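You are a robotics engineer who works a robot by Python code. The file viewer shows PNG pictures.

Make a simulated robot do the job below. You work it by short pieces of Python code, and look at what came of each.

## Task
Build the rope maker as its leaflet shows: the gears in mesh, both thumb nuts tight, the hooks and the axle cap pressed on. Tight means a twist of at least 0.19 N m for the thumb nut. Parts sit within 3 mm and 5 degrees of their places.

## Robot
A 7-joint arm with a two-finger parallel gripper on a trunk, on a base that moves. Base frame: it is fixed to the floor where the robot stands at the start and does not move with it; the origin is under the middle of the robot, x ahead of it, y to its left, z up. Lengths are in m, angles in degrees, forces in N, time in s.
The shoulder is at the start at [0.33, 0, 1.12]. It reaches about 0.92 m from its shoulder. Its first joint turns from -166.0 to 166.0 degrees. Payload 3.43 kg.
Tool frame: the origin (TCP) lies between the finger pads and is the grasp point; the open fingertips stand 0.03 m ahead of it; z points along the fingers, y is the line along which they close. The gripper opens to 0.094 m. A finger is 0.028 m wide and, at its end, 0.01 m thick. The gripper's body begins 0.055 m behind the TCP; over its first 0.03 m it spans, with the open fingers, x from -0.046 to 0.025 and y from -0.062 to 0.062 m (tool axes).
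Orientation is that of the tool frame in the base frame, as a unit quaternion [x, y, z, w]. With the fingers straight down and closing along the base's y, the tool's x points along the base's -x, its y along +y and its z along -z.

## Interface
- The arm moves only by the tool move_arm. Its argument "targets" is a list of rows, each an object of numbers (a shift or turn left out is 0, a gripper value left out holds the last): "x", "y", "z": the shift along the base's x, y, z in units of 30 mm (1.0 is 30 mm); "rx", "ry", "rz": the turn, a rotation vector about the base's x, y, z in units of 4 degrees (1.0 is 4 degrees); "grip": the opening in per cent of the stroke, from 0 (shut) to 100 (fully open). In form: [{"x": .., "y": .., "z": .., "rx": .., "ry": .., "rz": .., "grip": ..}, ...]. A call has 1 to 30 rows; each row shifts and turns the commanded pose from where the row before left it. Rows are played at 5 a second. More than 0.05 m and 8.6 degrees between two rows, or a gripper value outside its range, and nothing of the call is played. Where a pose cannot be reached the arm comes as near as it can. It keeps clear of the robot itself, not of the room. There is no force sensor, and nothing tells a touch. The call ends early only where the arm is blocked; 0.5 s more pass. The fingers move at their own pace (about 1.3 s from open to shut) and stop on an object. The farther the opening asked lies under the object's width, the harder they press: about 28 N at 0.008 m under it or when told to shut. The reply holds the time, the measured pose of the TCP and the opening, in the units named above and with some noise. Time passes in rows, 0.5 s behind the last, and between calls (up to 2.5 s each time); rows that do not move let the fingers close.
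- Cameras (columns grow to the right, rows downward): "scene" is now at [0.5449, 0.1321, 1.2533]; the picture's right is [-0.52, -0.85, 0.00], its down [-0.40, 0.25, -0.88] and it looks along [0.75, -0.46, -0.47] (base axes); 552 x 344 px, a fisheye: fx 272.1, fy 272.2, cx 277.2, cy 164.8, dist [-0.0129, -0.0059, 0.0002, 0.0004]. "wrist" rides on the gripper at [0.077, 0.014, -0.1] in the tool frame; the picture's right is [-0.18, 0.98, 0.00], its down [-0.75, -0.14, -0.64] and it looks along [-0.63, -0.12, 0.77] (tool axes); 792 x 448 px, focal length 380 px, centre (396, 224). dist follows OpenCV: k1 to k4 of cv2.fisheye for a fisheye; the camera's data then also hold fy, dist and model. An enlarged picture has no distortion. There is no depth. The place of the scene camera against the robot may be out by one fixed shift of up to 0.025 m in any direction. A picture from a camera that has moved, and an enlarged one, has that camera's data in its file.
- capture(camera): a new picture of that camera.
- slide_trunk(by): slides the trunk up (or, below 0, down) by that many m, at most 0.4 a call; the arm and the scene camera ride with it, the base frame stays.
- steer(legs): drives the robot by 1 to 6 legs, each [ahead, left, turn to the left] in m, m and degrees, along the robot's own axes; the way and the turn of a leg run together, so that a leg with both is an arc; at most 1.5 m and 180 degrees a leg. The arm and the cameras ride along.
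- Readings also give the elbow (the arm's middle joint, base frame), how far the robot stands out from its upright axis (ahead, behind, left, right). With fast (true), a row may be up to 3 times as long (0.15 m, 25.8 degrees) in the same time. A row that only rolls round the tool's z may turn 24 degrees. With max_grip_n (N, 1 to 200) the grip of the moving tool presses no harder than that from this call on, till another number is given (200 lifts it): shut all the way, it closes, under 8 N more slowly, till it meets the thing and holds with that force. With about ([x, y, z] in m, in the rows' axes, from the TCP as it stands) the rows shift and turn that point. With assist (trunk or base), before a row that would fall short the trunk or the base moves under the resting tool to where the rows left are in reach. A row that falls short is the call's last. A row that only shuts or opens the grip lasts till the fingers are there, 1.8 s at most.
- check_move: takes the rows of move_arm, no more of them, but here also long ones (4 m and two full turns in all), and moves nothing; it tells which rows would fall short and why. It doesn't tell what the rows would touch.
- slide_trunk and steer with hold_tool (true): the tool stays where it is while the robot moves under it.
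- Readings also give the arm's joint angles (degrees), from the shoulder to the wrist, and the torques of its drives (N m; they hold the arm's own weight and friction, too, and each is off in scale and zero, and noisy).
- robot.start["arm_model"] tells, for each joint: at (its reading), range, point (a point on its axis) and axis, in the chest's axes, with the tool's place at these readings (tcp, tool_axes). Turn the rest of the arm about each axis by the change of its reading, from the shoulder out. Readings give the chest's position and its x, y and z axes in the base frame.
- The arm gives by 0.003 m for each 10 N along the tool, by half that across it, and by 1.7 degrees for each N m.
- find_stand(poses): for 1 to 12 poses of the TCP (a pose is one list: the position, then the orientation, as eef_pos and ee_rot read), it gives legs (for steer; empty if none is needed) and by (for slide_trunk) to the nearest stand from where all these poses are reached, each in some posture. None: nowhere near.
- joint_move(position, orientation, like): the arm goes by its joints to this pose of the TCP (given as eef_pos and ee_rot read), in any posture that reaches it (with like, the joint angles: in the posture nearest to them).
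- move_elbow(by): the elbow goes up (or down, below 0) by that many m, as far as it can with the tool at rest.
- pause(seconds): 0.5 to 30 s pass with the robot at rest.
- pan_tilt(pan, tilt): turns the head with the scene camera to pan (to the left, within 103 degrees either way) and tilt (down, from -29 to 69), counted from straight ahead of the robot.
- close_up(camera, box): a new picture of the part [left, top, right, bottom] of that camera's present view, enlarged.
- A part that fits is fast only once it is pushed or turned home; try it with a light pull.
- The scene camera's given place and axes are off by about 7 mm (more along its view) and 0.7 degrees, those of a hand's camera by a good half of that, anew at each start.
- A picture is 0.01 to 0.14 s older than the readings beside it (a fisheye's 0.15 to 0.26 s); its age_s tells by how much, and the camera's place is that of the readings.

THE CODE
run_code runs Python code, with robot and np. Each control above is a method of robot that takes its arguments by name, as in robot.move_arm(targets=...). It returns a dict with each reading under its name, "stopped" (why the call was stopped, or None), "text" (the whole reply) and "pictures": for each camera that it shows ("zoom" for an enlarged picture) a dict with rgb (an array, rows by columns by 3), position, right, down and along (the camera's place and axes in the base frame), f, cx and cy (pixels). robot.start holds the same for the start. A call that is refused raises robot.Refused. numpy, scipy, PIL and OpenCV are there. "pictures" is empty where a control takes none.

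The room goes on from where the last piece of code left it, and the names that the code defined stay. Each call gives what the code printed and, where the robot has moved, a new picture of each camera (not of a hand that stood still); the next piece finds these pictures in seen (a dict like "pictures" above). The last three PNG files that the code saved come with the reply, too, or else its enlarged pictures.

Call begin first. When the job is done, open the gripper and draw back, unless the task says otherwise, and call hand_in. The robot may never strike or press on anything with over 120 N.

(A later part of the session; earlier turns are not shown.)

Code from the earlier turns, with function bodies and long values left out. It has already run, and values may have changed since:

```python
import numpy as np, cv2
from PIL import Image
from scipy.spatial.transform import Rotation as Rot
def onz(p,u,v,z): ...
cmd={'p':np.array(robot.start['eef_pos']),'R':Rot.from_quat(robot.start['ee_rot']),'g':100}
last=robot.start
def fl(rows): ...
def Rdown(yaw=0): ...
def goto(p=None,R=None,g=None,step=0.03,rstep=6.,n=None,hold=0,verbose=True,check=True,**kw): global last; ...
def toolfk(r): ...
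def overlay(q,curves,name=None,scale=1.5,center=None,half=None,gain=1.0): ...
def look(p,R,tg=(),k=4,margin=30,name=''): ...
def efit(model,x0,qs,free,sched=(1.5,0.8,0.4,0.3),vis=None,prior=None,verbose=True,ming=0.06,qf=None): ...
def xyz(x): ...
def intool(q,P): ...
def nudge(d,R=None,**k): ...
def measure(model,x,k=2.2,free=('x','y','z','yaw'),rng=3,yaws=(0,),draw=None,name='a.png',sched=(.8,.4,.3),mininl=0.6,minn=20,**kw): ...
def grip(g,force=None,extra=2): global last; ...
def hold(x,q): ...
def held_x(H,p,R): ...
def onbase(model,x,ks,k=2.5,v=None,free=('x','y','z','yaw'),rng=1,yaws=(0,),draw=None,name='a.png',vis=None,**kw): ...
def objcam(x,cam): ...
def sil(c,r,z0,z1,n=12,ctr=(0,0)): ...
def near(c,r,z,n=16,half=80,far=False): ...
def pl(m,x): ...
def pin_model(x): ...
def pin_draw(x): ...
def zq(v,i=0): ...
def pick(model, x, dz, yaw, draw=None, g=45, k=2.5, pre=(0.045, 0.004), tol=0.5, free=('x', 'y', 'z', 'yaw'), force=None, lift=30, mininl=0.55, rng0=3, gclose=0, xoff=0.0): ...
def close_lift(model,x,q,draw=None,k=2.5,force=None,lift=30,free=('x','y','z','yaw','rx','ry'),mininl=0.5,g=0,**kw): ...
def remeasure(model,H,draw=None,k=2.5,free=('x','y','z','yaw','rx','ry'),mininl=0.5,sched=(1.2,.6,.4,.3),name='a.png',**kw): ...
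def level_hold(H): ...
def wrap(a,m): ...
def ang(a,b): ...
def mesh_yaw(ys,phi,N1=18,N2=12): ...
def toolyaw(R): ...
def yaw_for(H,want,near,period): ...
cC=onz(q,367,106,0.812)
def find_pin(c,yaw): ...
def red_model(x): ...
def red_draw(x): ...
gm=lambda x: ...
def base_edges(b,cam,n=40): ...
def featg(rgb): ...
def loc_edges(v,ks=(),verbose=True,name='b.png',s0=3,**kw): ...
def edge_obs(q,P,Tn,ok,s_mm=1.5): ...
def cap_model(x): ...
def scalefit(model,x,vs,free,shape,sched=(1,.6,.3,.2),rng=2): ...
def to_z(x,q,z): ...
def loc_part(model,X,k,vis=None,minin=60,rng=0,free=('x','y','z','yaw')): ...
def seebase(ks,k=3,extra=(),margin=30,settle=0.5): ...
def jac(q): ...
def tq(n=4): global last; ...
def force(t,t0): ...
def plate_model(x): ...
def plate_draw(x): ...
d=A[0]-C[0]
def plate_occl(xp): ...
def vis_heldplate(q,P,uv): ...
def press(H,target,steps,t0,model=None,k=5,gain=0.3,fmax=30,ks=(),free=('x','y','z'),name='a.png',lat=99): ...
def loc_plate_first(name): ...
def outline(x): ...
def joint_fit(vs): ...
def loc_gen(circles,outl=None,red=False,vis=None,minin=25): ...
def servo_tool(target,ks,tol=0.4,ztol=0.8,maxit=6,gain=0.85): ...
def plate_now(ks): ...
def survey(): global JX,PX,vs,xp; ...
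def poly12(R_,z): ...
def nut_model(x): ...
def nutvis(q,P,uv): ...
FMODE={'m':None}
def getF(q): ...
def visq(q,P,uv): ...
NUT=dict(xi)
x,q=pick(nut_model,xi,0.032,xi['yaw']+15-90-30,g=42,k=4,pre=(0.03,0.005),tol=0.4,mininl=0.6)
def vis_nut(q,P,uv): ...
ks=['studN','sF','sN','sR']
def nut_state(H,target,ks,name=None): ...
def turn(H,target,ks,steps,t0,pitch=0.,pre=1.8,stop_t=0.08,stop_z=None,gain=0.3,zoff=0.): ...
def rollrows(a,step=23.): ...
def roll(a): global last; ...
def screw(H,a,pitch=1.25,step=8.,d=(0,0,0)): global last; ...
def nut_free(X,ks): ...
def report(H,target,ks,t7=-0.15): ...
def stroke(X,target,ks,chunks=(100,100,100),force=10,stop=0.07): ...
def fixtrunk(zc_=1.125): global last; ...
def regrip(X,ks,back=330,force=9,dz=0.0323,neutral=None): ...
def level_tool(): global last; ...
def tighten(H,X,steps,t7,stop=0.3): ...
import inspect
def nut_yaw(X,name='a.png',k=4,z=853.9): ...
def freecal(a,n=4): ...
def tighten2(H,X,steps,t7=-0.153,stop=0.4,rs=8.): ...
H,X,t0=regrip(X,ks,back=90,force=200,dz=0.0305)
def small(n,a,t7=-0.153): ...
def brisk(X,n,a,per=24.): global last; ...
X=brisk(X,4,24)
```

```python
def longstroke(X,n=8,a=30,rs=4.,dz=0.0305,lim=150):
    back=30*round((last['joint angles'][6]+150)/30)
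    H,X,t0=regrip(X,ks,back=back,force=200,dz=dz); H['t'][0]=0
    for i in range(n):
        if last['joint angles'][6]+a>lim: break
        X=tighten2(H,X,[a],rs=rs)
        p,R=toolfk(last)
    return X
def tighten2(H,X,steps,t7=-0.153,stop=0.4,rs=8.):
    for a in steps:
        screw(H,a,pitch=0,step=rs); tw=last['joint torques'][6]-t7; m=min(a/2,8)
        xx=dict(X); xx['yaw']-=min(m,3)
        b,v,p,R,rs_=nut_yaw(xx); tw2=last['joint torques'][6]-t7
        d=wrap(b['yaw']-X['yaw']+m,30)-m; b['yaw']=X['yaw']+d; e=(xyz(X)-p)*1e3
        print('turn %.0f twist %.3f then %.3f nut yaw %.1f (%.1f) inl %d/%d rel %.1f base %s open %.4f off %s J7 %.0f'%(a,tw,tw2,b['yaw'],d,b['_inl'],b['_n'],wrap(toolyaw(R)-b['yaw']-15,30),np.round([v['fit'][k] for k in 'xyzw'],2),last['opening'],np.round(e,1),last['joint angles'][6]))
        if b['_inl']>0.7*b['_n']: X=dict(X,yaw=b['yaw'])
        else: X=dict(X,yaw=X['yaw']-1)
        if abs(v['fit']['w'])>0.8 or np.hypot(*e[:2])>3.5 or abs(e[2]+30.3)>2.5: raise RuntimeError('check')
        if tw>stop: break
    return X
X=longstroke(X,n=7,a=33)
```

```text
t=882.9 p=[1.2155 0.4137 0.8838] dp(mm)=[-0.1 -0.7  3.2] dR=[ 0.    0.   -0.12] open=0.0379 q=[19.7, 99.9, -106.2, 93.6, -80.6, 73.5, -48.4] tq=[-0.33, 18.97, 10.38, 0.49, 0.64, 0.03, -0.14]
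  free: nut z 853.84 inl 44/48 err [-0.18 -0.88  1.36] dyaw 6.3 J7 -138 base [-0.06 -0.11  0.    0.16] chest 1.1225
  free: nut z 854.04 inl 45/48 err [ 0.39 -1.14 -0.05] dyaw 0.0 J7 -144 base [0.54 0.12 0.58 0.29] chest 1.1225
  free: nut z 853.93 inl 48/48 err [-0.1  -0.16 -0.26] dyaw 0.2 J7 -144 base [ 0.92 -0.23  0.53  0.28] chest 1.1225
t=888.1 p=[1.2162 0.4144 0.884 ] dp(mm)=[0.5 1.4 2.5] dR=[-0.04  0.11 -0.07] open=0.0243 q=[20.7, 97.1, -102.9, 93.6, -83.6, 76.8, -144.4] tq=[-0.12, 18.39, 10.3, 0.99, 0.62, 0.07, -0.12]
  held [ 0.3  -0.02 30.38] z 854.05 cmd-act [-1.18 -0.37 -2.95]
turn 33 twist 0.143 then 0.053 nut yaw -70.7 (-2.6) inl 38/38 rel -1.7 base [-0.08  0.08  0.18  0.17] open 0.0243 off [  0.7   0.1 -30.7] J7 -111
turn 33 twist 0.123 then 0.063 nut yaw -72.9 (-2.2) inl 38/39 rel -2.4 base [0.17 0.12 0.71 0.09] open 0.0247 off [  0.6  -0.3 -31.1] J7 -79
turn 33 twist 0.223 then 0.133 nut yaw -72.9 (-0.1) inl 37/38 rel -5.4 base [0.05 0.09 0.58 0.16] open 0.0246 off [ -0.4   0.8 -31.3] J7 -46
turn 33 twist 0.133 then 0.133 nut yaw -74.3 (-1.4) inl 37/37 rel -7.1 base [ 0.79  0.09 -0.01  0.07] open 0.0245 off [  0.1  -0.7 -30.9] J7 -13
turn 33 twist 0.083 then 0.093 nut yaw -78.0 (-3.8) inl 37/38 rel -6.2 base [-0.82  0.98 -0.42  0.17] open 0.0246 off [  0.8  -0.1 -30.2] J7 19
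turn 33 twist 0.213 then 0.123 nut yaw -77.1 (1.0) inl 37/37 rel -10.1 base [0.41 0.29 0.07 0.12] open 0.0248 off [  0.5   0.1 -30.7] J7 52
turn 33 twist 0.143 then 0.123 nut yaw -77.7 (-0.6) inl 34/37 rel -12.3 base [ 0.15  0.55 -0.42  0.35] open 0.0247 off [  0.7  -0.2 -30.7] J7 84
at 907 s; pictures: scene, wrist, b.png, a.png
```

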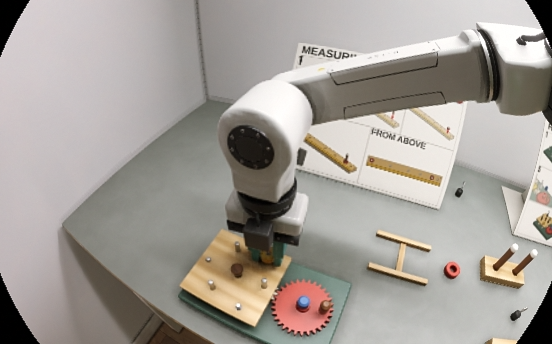

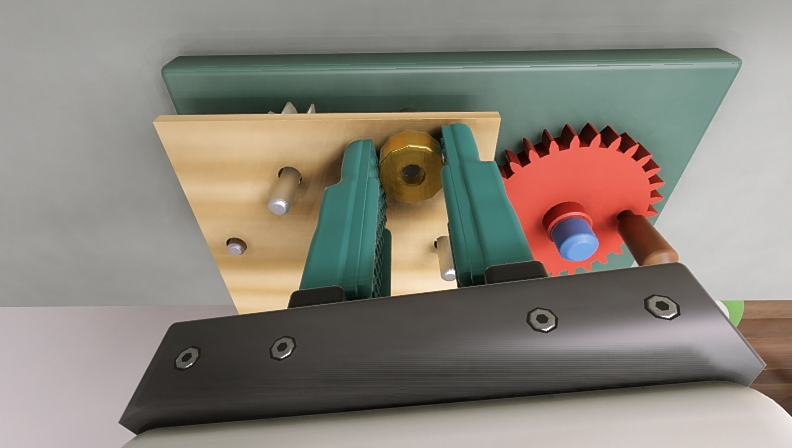

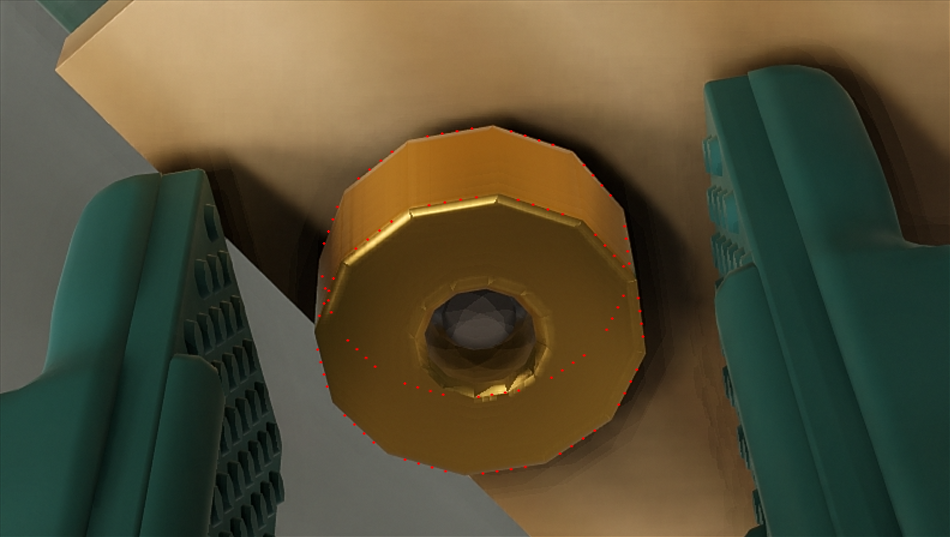

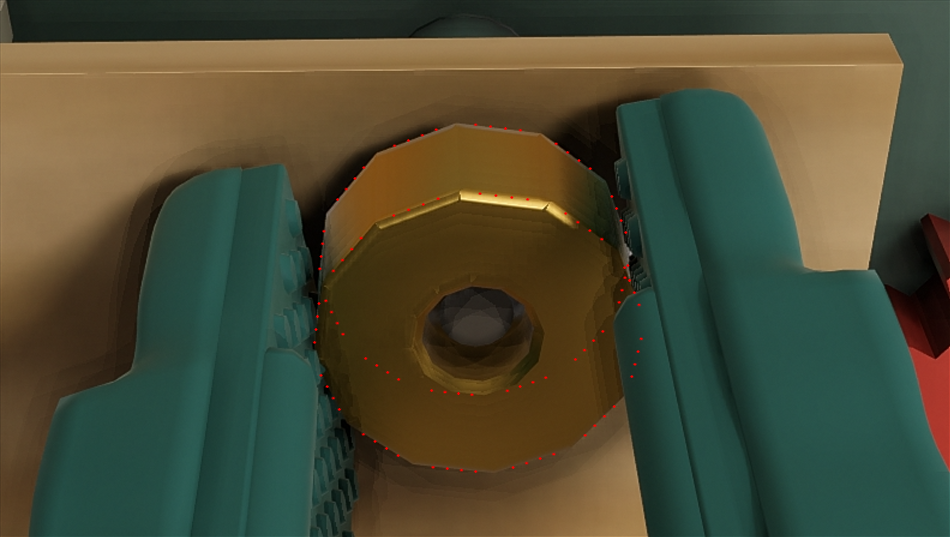

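```python
X=longstroke(X,n=4,a=60)
grip(42)
v,p,R,Xf,q=nut_free(X,ks); print(Xf, v['fit'])
NUT1=dict(Xf)
nudge([0,0,60],step=0.01)
print(last['joint angles'],toolyaw(cmd['R']))
```

```text
t=907.7 p=[1.2149 0.4119 0.8849] dp(mm)=[-0.8 -1.1  3.4] dR=[ 0.14  0.21 -0.45] open=0.0377 q=[17.9, 107.3, -114.7, 94.4, -72.6, 65.1, 84.3] tq=[-0.66, 18.87, 9.42, -0.05, 0.47, 0.1, -0.14]
  free: nut z 853.98 inl 41/48 err [-0.   -0.71 -0.54] dyaw 12.6 J7 -153 base [ 0.46 -0.37 -0.2   0.3 ] chest 1.1266
  free: nut z 853.90 inl 47/48 err [-0.11  0.44  0.14] dyaw 0.1 J7 -166 base [ 0.41 -0.26 -0.36  0.24] chest 1.1266
t=913.5 p=[1.2165 0.4123 0.8851] dp(mm)=[ 0.8 -0.2  4. ] dR=[-0.11  0.2  -0.14] open=0.0251 q=[20.9, 95.8, -102.1, 93.5, -84.6, 77.8, -165.8] tq=[0.08, 18.87, 10.16, 0.73, 0.29, 0.14, -0.14]
  held [-0.24 -0.08 30.98] z 853.79 cmd-act [-0.92 -0.44 -3.66]
turn 60 twist 0.143 then 0.083 nut yaw -20.0 (-2.4) inl 37/38 rel 2.4 base [ 0.02 -0.26 -0.3   0.09] open 0.0246 off [ -0.    0.2 -30.7] J7 -106
turn 60 twist 0.113 then 0.063 nut yaw -21.8 (-1.8) inl 35/37 rel 4.1 base [ 0.41  0.17 -0.04  0.1 ] open 0.0246 off [ -0.6   1.2 -30.5] J7 -46
turn 60 twist 0.213 then 0.183 nut yaw -23.9 (-2.1) inl 39/39 rel 6.4 base [ 0.05  0.39 -0.39  0.14] open 0.0248 off [  0.2   0.5 -30.6] J7 13
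turn 60 twist 0.073 then 0.053 nut yaw -25.2 (-1.3) inl 37/38 rel 7.6 base [ 0.87  0.23 -0.25  0.38] open 0.0248 off [ -0.1  -0.1 -30.7] J7 72
t=930.4 p=[1.2169 0.4123 0.8838] dp(mm)=[ 1.2 -0.2  2.7] dR=[ 0.13  0.46 -0.36] open=0.0399 q=[18.2, 105.3, -113.6, 93.9, -74.7, 66.2, 72.1] tq=[-0.37, 18.56, 9.45, 0.05, 0.49, 0.09, -0.15]
{'x': 1216.6563433845092, 'y': 413.08961243290406, 'z': 853.6052222748259, 'R': 13, 'h': 11.4, 'h0': 0.3, 'yaw': 5.355883938907702, 'rx': 0, 'ry': 0, '_n': 48, '_inl': 33, '_med': 0.09312172401035637} {'x': 0.31688098860245195, 'y': 0.8751645637741824, 'z': -0.5838400958866986, 'u': 0.06910817259588482, 'v': -0.02083105371638793, 'w': 0.4565304763707076, '_n': 159, '_inl': 100, '_med': 0.043655863522739605}
t=932.7 p=[1.2173 0.4109 0.9417] dp(mm)=[ 1.6 -1.6  0.6] dR=[ 0.13  0.46 -0.36] open=0.0399 q=[20.0, 110.2, -109.2, 94.5, -69.9, 70.5, 70.4] tq=[-0.56, 17.64, 9.33, -0.74, 0.49, 0.06, -0.14]
[20.0, 110.2, -109.2, 94.5, -69.9, 70.5, 70.4] 177.2708635736059
at 933 s; pictures: scene, wrist, a.png, b.png
```

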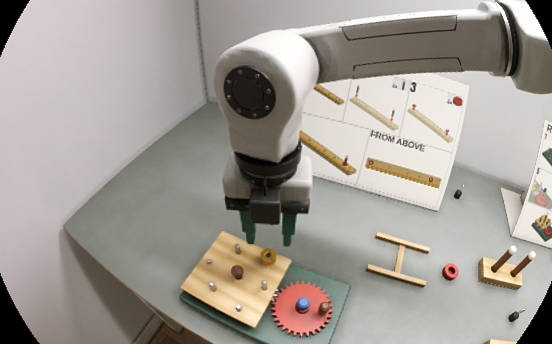

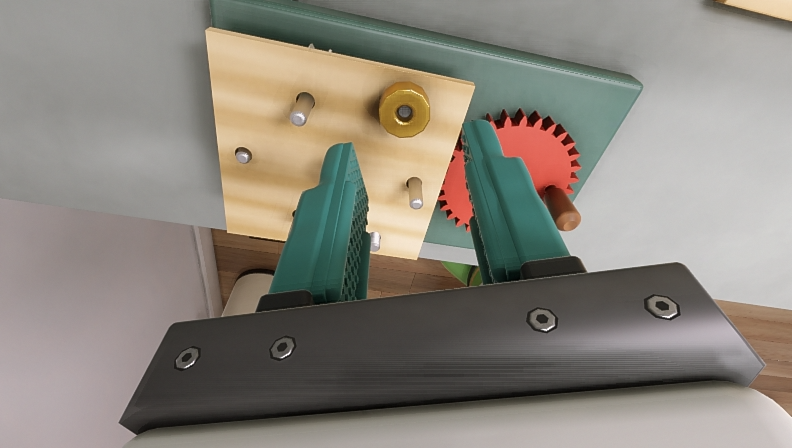

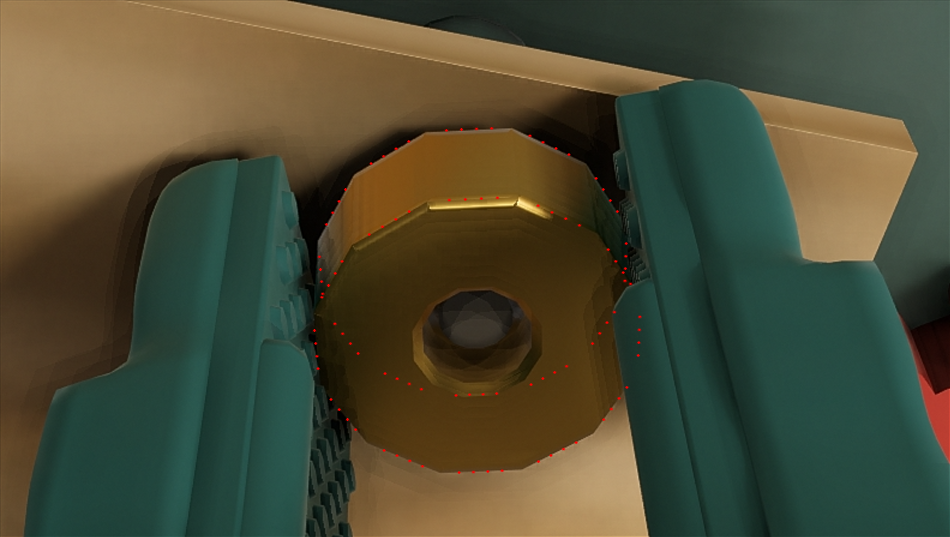

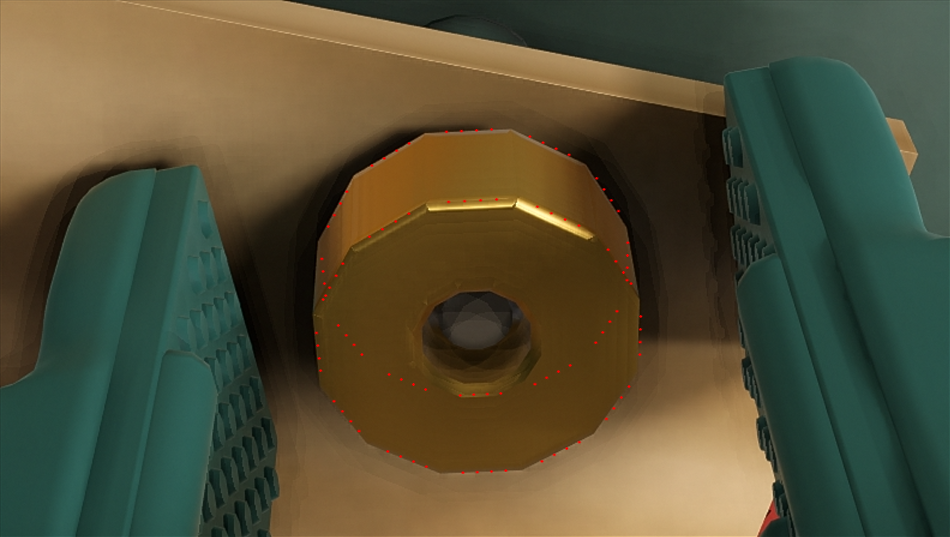

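```python
nudge([0,0,50],step=0.015)
roll(122)
print(last['joint angles'],toolyaw(cmd['R']),cmd['p'])
print(NUT)
```

```text
t=933.9 p=[1.2186 0.4107 0.9937] dp(mm)=[ 2.9 -1.8  2.6] dR=[ 0.13  0.46 -0.36] open=0.0399 q=[22.1, 110.0, -100.0, 93.2, -70.0, 79.6, 70.4] tq=[-0.46, 18.32, 10.02, -0.79, 0.63, 0.12, -0.17]
[22.3, 101.8, -91.0, 92.7, -78.2, 88.6, -49.2] -60.7291364263941 [1.2157 0.4125 0.9911]
{'x': 1320.4947095000111, 'y': 95.6111149803822, 'z': 802.6589820779739, 'R': 13, 'h': 11.4, 'h0': 0.3, 'yaw': 59.52541980864307, 'rx': 0, 'ry': 0, '_n': 48, '_inl': 48, '_med': 0.004080991710505703}
at 935 s; pictures: scene, wrist
```

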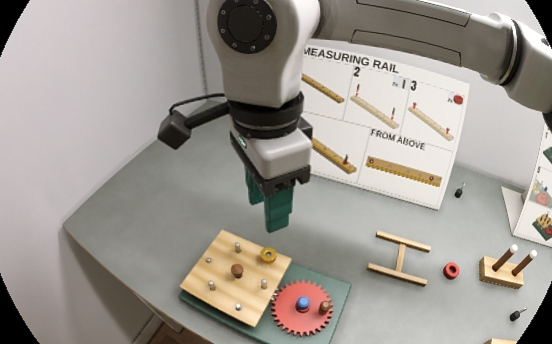

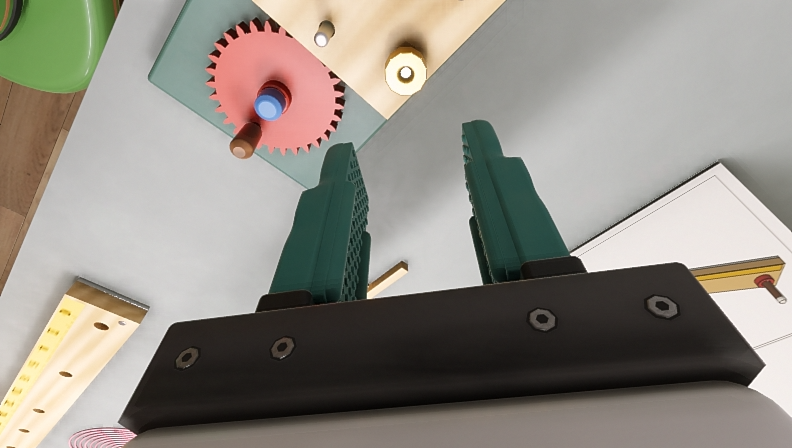

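```python
goto([1.16,0.1,1.0],Rdown(-70))
goto([1.08,-0.15,1.0],Rdown(-90))
print(last['text'][-900:])
r=robot.pan_tilt(pan=-65,tilt=42); print(r['stopped'])
```

```text
t=938.1 p=[1.1594 0.0976 1.0043] dp(mm)=[-0.6 -2.4  4.3] dR=[ 0.09 -0.07 -0.21] open=0.0399 q=[72.2, 100.4, -84.5, 112.2, -78.3, 91.0, -69.3] tq=[-0.51, 15.68, 10.08, 0.22, 0.66, 0.13, -0.14]
t=940.2 p=[ 1.0809 -0.1501  1.0047] dp(mm)=[ 0.9 -0.1  4.7] dR=[ 0.   -0.16 -0.16] open=0.0399 q=[100.2, 97.9, -84.6, 98.2, -81.4, 94.1, -91.3] tq=[0.26, 17.83, 10.3, 1.15, 0.52, 0.05, -0.13]
time: 940.2
eef_pos: [1.0809, -0.1501, 1.0047]
ee_rot: [0.708, 0.706, 0.001, 0.001]
opening: 0.0399
joint angles: [100.2, 97.9, -84.6, 98.2, -81.4, 94.1, -91.3]
joint torques: [0.26, 17.83, 10.3, 1.15, 0.52, 0.05, -0.13]
elbow: [0.7513, -0.1706, 1.1809]
joints allow a turn about the tool's z of: [270.0, -80.0]
trunk travel left (down, up): [-0.32, 0.29]
robot x, y, heading: [0.4512, 0.2008, -0.4]
stands out: [0.678, 0.45, 0.336, 0.467]
chest position: [0.7814, 0.1977, 1.1238]
chest axes: [[1.0, -0.003, -0.0002], [0.003, 1.0, 0.0001], [0.0002, -0.0001, 1.0]]
head pan, tilt: [0.0, 39.9]
None
at 942 s; pictures: scene, wrist
```

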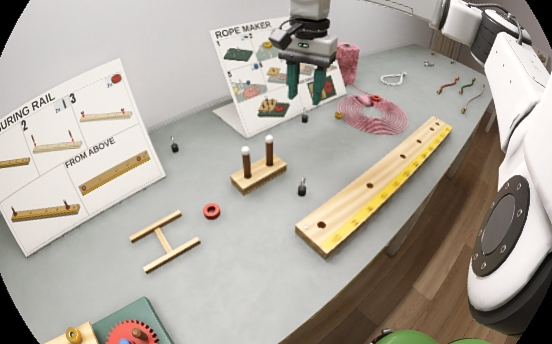

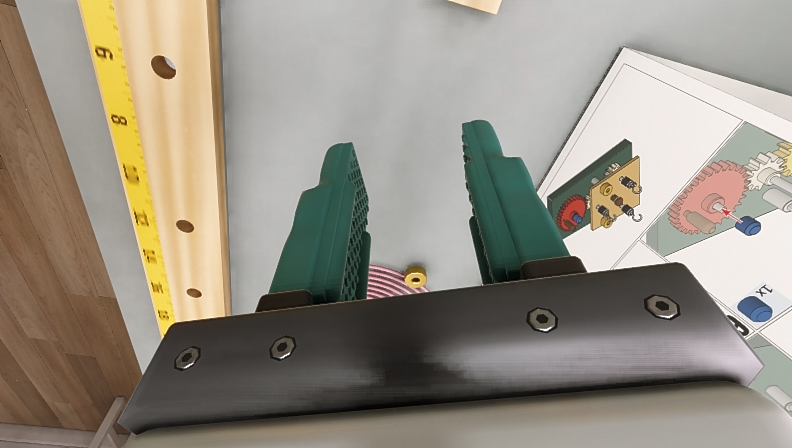

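```python
v=look([1.05,-0.385,0.95],Rdown(-75),[[1.052,-0.396,0.81]],k=3)
q=zq(v,0); Image.fromarray(q['rgb']).save('a.png')
print(last['joint angles'],last['elbow'])
```

```text
t=944.7 p=[ 1.05   -0.3896  0.9518] dp(mm)=[ 0.  -4.6  1.8] dR=[-0.09  0.07 -0.21] open=0.0399 q=[92.9, 93.0, -90.2, 47.7, -87.7, 91.9, -150.1] tq=[-0.17, 24.5, 8.44, 1.85, 0.61, 0.08, -0.11]
[92.9, 93.0, -90.2, 47.7, -87.7, 91.9, -150.1] [0.7987, -0.1754, 1.1429]
at 945 s; pictures: scene, wrist, a.png
```

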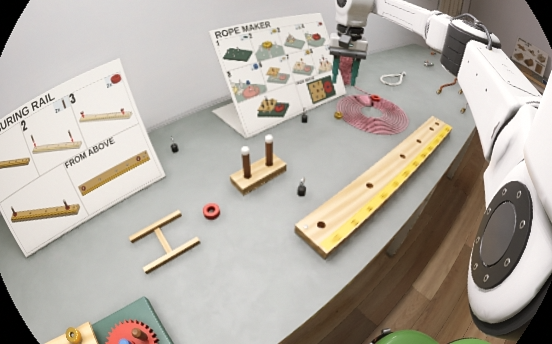

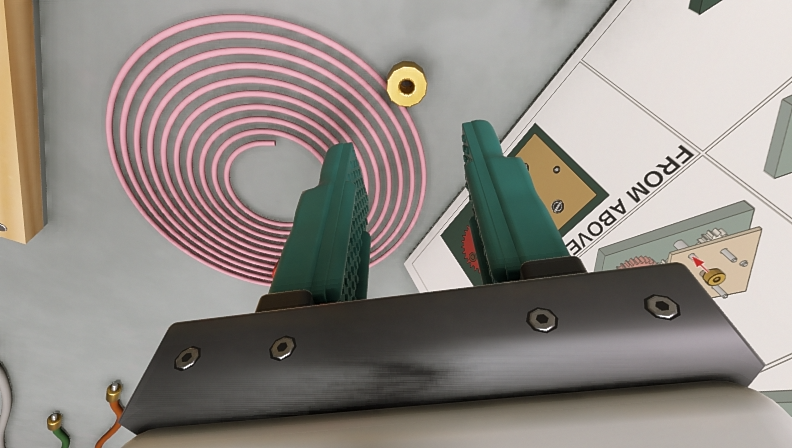

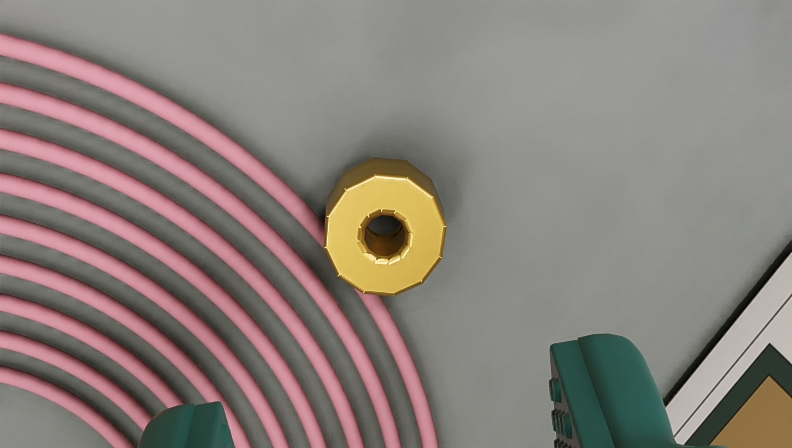

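```python
qf_=zq(v,None)
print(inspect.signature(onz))
cN=onz(q,[385,236],0.8145); cC=onz(qf_,[272,187],0.803); print(cN,cC)
d=cN-cC; print('radial dir',np.degrees(np.arctan2(d[1],d[0])),np.linalg.norm(d[:2]))
for uv in [(300,215),(400,330),(322,238),(430,430),(200,130)]:
    e=onz(q,uv,0.8025); print(np.round((e-cN)[:2]*1e3,1))
x=dict(NUT); x['x'],x['y']=cN[0]*1e3,cN[1]*1e3; x['z']=803.
FMODE['m']='yellow'
x2,q2=measure(nut_model,x,k=4,free=('x','y','yaw'),rng=3,yaws=(0,5,10,15,20,25),mininl=0.5)
FMODE['m']=None
print(x2)
```

```text
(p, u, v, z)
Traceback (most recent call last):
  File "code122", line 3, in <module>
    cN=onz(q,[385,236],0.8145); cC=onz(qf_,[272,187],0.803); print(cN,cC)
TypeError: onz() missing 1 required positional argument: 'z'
at 945 s; pictures: none, as the robot has not moved
```

```python
cN=onz(q,385,236,0.8145); cC=onz(qf_,272,187,0.803); print(cN,cC)
d=cN-cC; print('radial dir',np.degrees(np.arctan2(d[1],d[0])),np.linalg.norm(d[:2]))
for uv in [(300,215),(400,330),(322,238),(430,430),(200,130)]:
    e=onz(q,*uv,0.8025); print(np.round((e-cN)[:2]*1e3,1))
x=dict(NUT); x['x'],x['y']=cN[0]*1e3,cN[1]*1e3; x['z']=803.
FMODE['m']='yellow'
try: x2,q2=measure(nut_model,x,k=4,free=('x','y','yaw'),rng=3,yaws=(0,5,10,15,20,25),mininl=0.5)
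finally: FMODE['m']=None
print(x2)
```

```text
[ 1.0497 -0.3971  0.8145] [ 0.9515 -0.4875  0.803 ]
radial dir 42.677051659270795 0.13345726348555775
[-18.1  -1.2]
[  6.1 -25.7]
[-13.1  -5.8]
[ 16.1 -51. ]
[-39.4  14.7]
{'x': 1049.6, 'y': -397.5, 'yaw': 74.1} sd [0.02 0.02 0.5 ] n 46 inl 42 med 0.035
in tool [ -8.63  -1.01 147.66] open 0.0399 nvis 44
{'x': 1049.6028987965992, 'y': -397.5011196213436, 'z': 803.0, 'R': 13, 'h': 11.4, 'h0': 0.3, 'yaw': 74.09644043862384, 'rx': 0, 'ry': 0, '_n': 46, '_inl': 42, '_med': 0.035342125991131526}
at 945 s; pictures: scene, wrist, a.png
```

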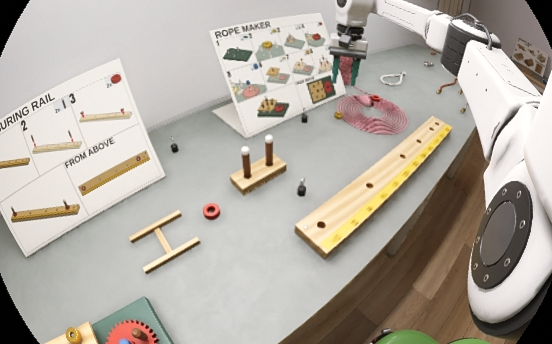

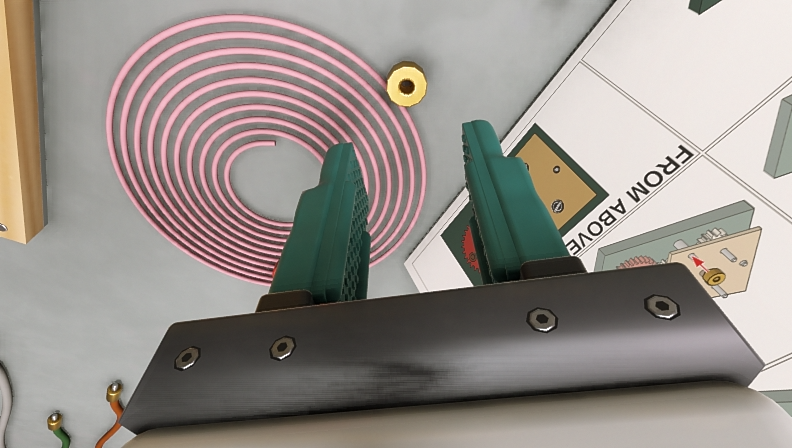

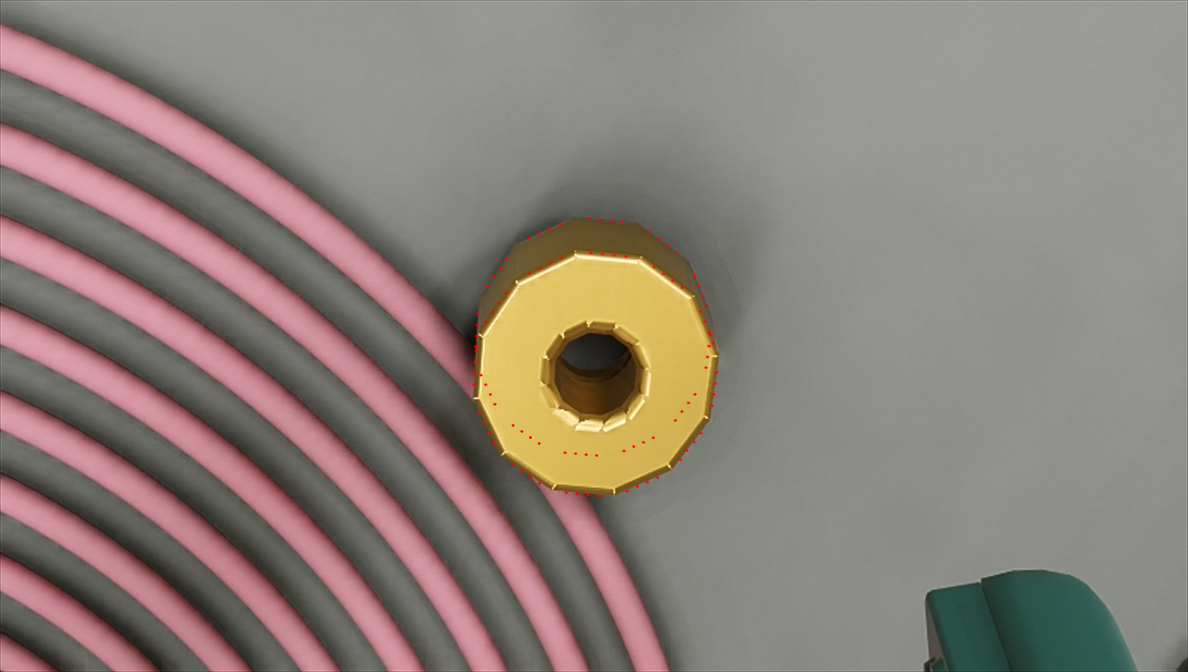

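```python
yaw=x2['yaw']+15-90-120
goto([1.0496,-0.3975,0.92],Rdown(yaw),g=42,step=0.015)
x2,q2=pick(nut_model,x2,0.0325,yaw,g=42,k=4,pre=(0.035,0.008),tol=0.4)
print(x2,last['joint angles'])
```

```text
t=947.2 p=[ 1.05   -0.3987  0.9237] dp(mm)=[ 0.4 -1.2  3.7] dR=[ 0.1   0.06 -0.43] open=0.0399 q=[91.2, 90.9, -91.6, 43.8, -88.2, 89.5, -106.3] tq=[-0.35, 24.84, 8.11, 1.55, 0.67, 0.13, -0.17]
{'x': 1047.9, 'y': -400.7, 'z': 802.8, 'yaw': 74.53} sd [0.05 0.06 0.17 0.59] n 40 inl 29 med 0.047
in tool [-3.87 -1.83 69.95] open 0.0399 nvis 48
{'x': 1047.6, 'y': -401.65, 'z': 802.53, 'yaw': 74.63} sd [0.05 0.07 0.17 0.65] n 39 inl 24 med 0.05
in tool [-0.82  0.74 41.59] open 0.0399 nvis 48
Traceback (most recent call last):
  File "code124", line 3, in <module>
    x2,q2=pick(nut_model,x2,0.0325,yaw,g=42,k=4,pre=(0.035,0.008),tol=0.4)
          ~~~~^^^^^^^^^^^^^^^^^^^^^^^^^^^^^^^^^^^^^^^^^^^^^^^^^^^^^^^^^^^^
  File "code43", line 12, in pick
    x,q=measure(model,x,k=k,draw=draw,free=free,rng=1.5,mininl=mininl,name=None)
        ~~~~~~~^^^^^^^^^^^^^^^^^^^^^^^^^^^^^^^^^^^^^^^^^^^^^^^^^^^^^^^^^^^^^^^^^
  File "code34", line 12, in measure
    if bad: raise RuntimeError('bad fit')
            ^^^^^^^^^^^^^^^^^^^^^^^^^^^^^
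RuntimeError: bad fit
at 951 s; pictures: scene, wrist, a.png
```

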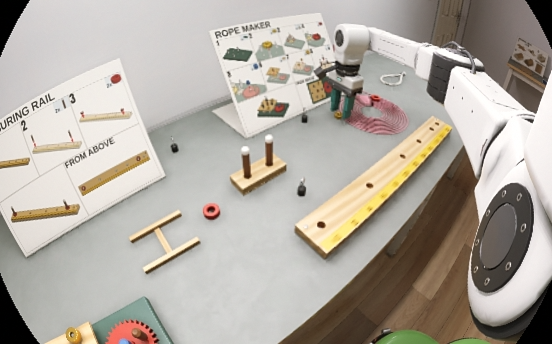

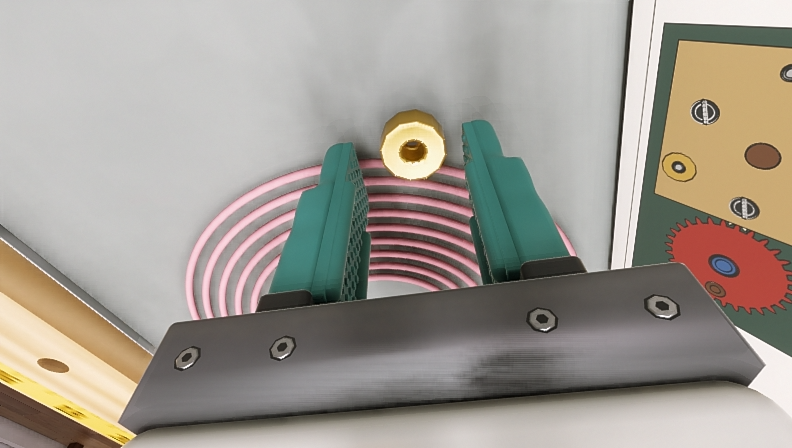

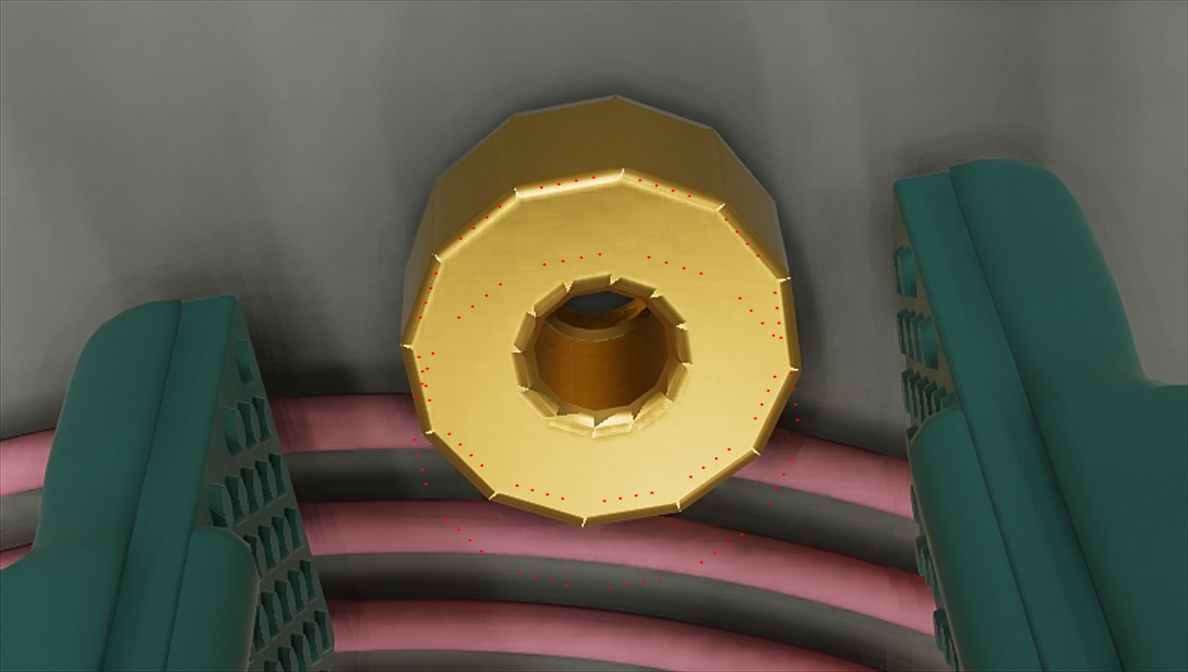

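```python
x=dict(x2); x['yaw']=74.3
FMODE['m']='yellow'
try: x2,q2=measure(nut_model,x,k=4,free=('x','y','z','yaw'),rng=2,mininl=0.4,name=None,sched=(1.2,.8,.4))
finally: FMODE['m']=None
x2,q2=measure(nut_model,x2,k=4,free=('x','y','z','yaw'),rng=0,mininl=0.5,sched=(.5,.3,.2))
```

```text
{'x': 1051.05, 'y': -397.2, 'z': 803.54, 'yaw': 74.12} sd [0.06 0.07 0.18 0.69] n 36 inl 32 med 0.019
in tool [ 4.78  1.39 40.57] open 0.0399 nvis 48
{'x': 1051.04, 'y': -397.23, 'z': 803.04, 'yaw': 74.06} sd [0.03 0.04 0.08 0.37] n 48 inl 47 med 0.009
in tool [ 4.75  1.4  41.08] open 0.0399 nvis 48
at 952 s; pictures: scene, wrist, a.png
```

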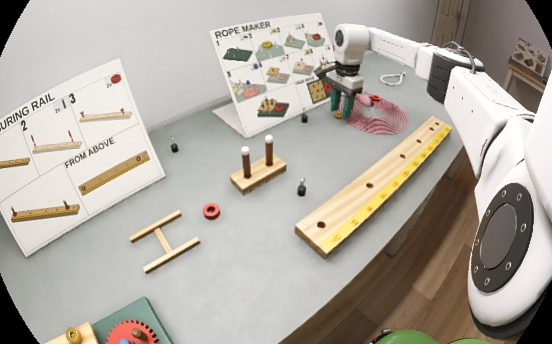

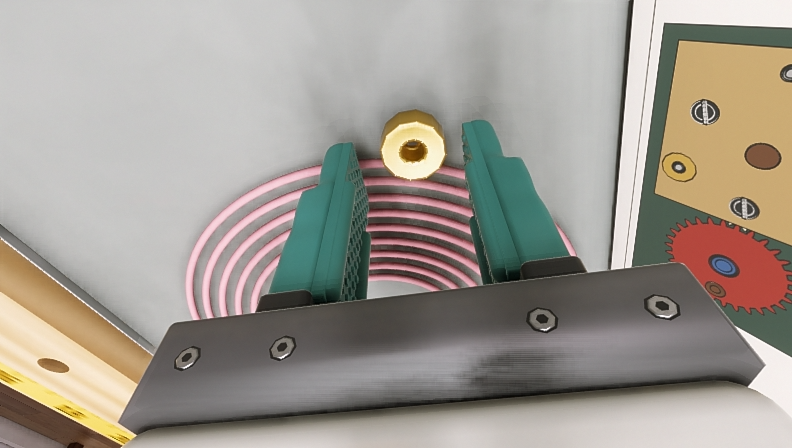

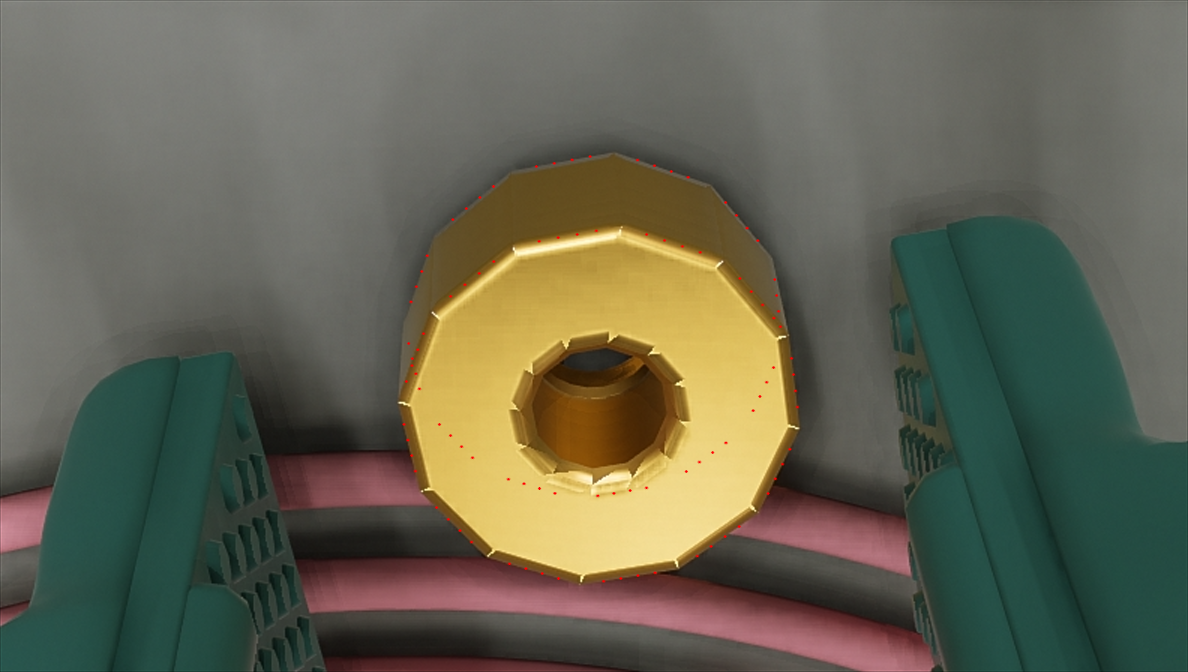

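```python
x2,q2=pick(nut_model,x2,0.0325,yaw,g=42,k=4,pre=(0.008,0.003),tol=0.4,mininl=0.75)
print(x2,last['joint angles'])
```

```text
{'x': 1048.99, 'y': -398.52, 'z': 799.38, 'yaw': 74.06} sd [0.05 0.06 0.13 0.62] n 43 inl 27 med 0.042
in tool [-1.08 -2.18 46.82] open 0.0399 nvis 48
Traceback (most recent call last):
  File "code126", line 1, in <module>
    x2,q2=pick(nut_model,x2,0.0325,yaw,g=42,k=4,pre=(0.008,0.003),tol=0.4,mininl=0.75)
          ~~~~^^^^^^^^^^^^^^^^^^^^^^^^^^^^^^^^^^^^^^^^^^^^^^^^^^^^^^^^^^^^^^^^^^^^^^^^
  File "code43", line 8, in pick
    x,q=measure(model,x,k=k,draw=draw,free=free,rng=rng0,mininl=mininl,name=None)
        ~~~~~~~^^^^^^^^^^^^^^^^^^^^^^^^^^^^^^^^^^^^^^^^^^^^^^^^^^^^^^^^^^^^^^^^^^
  File "code34", line 12, in measure
    if bad: raise RuntimeError('bad fit')
            ^^^^^^^^^^^^^^^^^^^^^^^^^^^^^
RuntimeError: bad fit
at 953 s; pictures: scene, wrist, a.png
```

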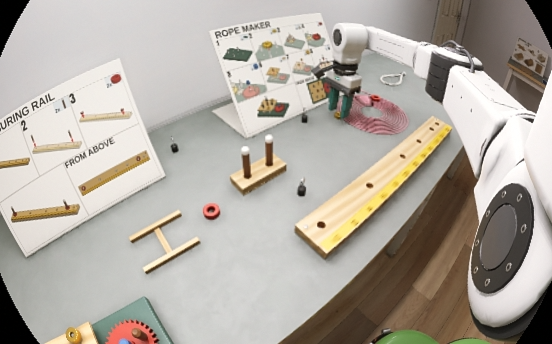

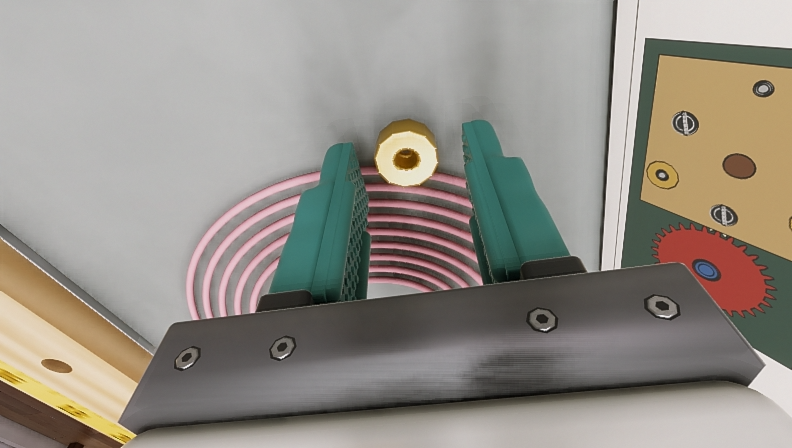

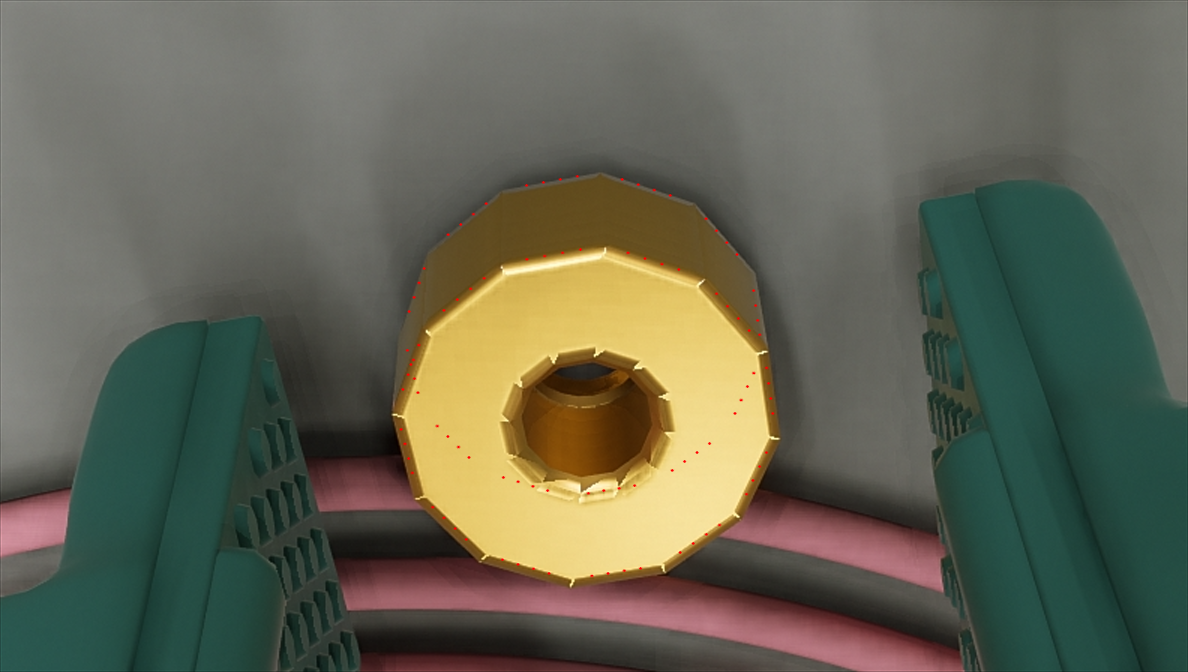

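```python
def mnut(x,name=None):
    FMODE['m']='yellow'
    try: x,q=measure(nut_model,dict(x,z=803.),k=4,free=('x','y','yaw'),rng=1.5,mininl=0.5,name=None,sched=(1.0,.6,.4))
    finally: FMODE['m']=None
    x=efit(nut_model,x,[q],['x','y','z','yaw'],vis=visq,sched=(.3,.2))
    print('  in tool',np.round(intool(q,xyz(x)),2))
    if name: overlay(q,[nut_model(x)[0]],name,scale=1.2)
    if x['_inl']<34 or abs(x['z']-803)>1.5: raise RuntimeError('bad')
    return x,q
x2,q2=mnut(x2)
for h in (0.003,0,0,0):
    e=(xyz(x2)+[0,0,0.0325+h]-q2['tool'][0])*1e3
    if h==0 and np.hypot(*e[:2])<0.5 and abs(e[2])<0.6: break
    nudge(e*0.8,step=0.005,verbose=False); x2,q2=mnut(x2,'a.png')
```

```text
{'x': 1049.9, 'y': -397.37, 'yaw': 73.74} sd [0.02 0.02 0.74] n 33 inl 28 med 0.021
in tool [ 0.38 -2.   43.19] open 0.0399 nvis 48
{'x': 1049.91, 'y': -397.38, 'z': 802.59, 'yaw': 74.09} sd [0.03 0.04 0.08 0.38] n 48 inl 48 med 0.012
  in tool [ 0.36 -1.99 43.61]
{'x': 1050.35, 'y': -397.41, 'yaw': 74.24} sd [0.03 0.02 0.74] n 35 inl 27 med 0.014
in tool [-0.61 -0.   35.86] open 0.0399 nvis 48
{'x': 1050.42, 'y': -397.32, 'z': 802.84, 'yaw': 73.96} sd [0.03 0.04 0.08 0.36] n 48 inl 48 med 0.009
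  in tool [-0.49  0.02 36.02]
{'x': 1050.25, 'y': -397.36, 'yaw': 74.19} sd [0.02 0.02 0.73] n 35 inl 28 med 0.019
in tool [-0.47 -0.15 33.18] open 0.0399 nvis 48
{'x': 1050.25, 'y': -397.37, 'z': 802.58, 'yaw': 74.09} sd [0.03 0.04 0.08 0.36] n 48 inl 47 med 0.008
  in tool [-0.49 -0.14 33.6 ]
{'x': 1049.82, 'y': -397.84, 'yaw': 74.13} sd [0.03 0.03 0.81] n 34 inl 25 med 0.029
in tool [ 0.11  0.03 33.15] open 0.0399 nvis 48
{'x': 1050.02, 'y': -397.58, 'z': 803.27, 'yaw': 74.1} sd [0.03 0.04 0.07 0.36] n 48 inl 47 med 0.008
  in tool [ 0.44  0.07 32.88]
at 957 s; pictures: scene, wrist, a.png
```

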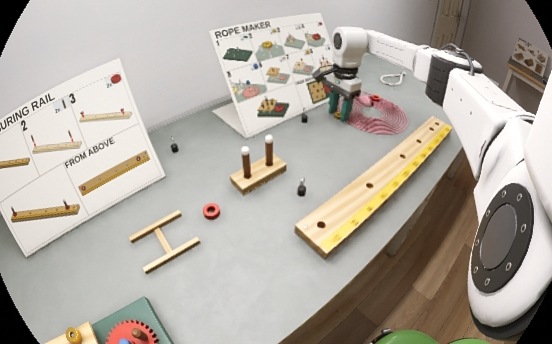

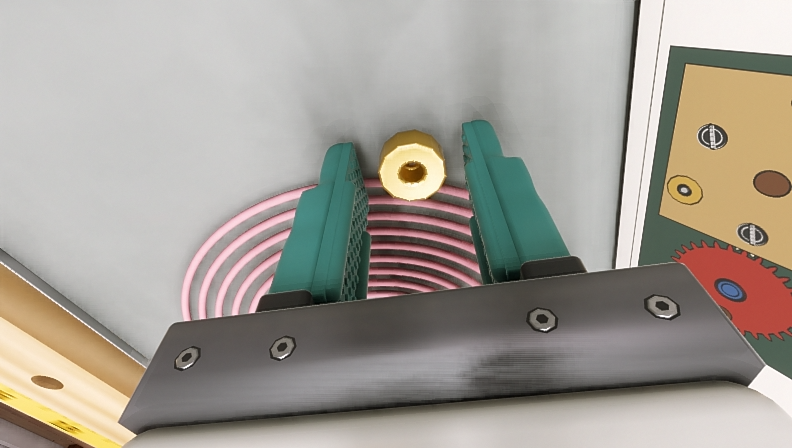

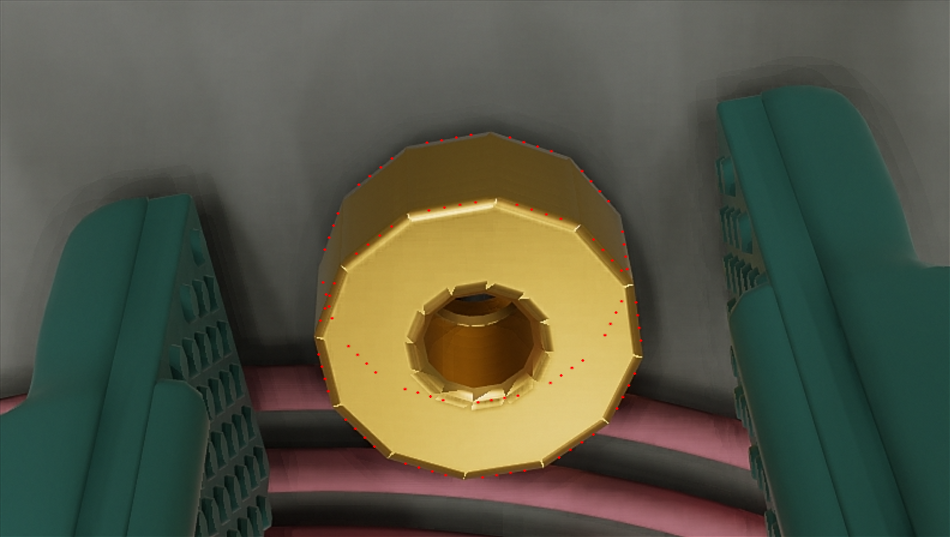

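```python
H=close_lift(nut_model,x2,q2,k=4,force=200,free=('x','y','z','yaw'),sched=(.6,.4,.2))
H=level_hold(H); print(H['t']*1e3)
```

```text
t=957.9 p=[ 1.05   -0.3988  0.8366] dp(mm)=[ 0.6 -2.   3.2] dR=[ 0.1   0.06 -0.37] open=0.0247 q=[90.5, 84.1, -94.3, 41.9, -90.8, 82.7, -107.3] tq=[-0.49, 24.37, 7.85, 2.12, 0.62, 0.1, -0.15]
{'x': 1050.55, 'y': -399.55, 'z': 831.82, 'yaw': 73.55} sd [0.03 0.05 0.09 0.47] n 39 inl 34 med 0.013
held at [-0.1758 -0.0547 34.294 ] axis in tool [-0.0005  0.0006 -1.    ] nvis 40 open 0.0247
[-0.1758 -0.0547 34.294 ]
at 960 s; pictures: scene, wrist, a.png
```

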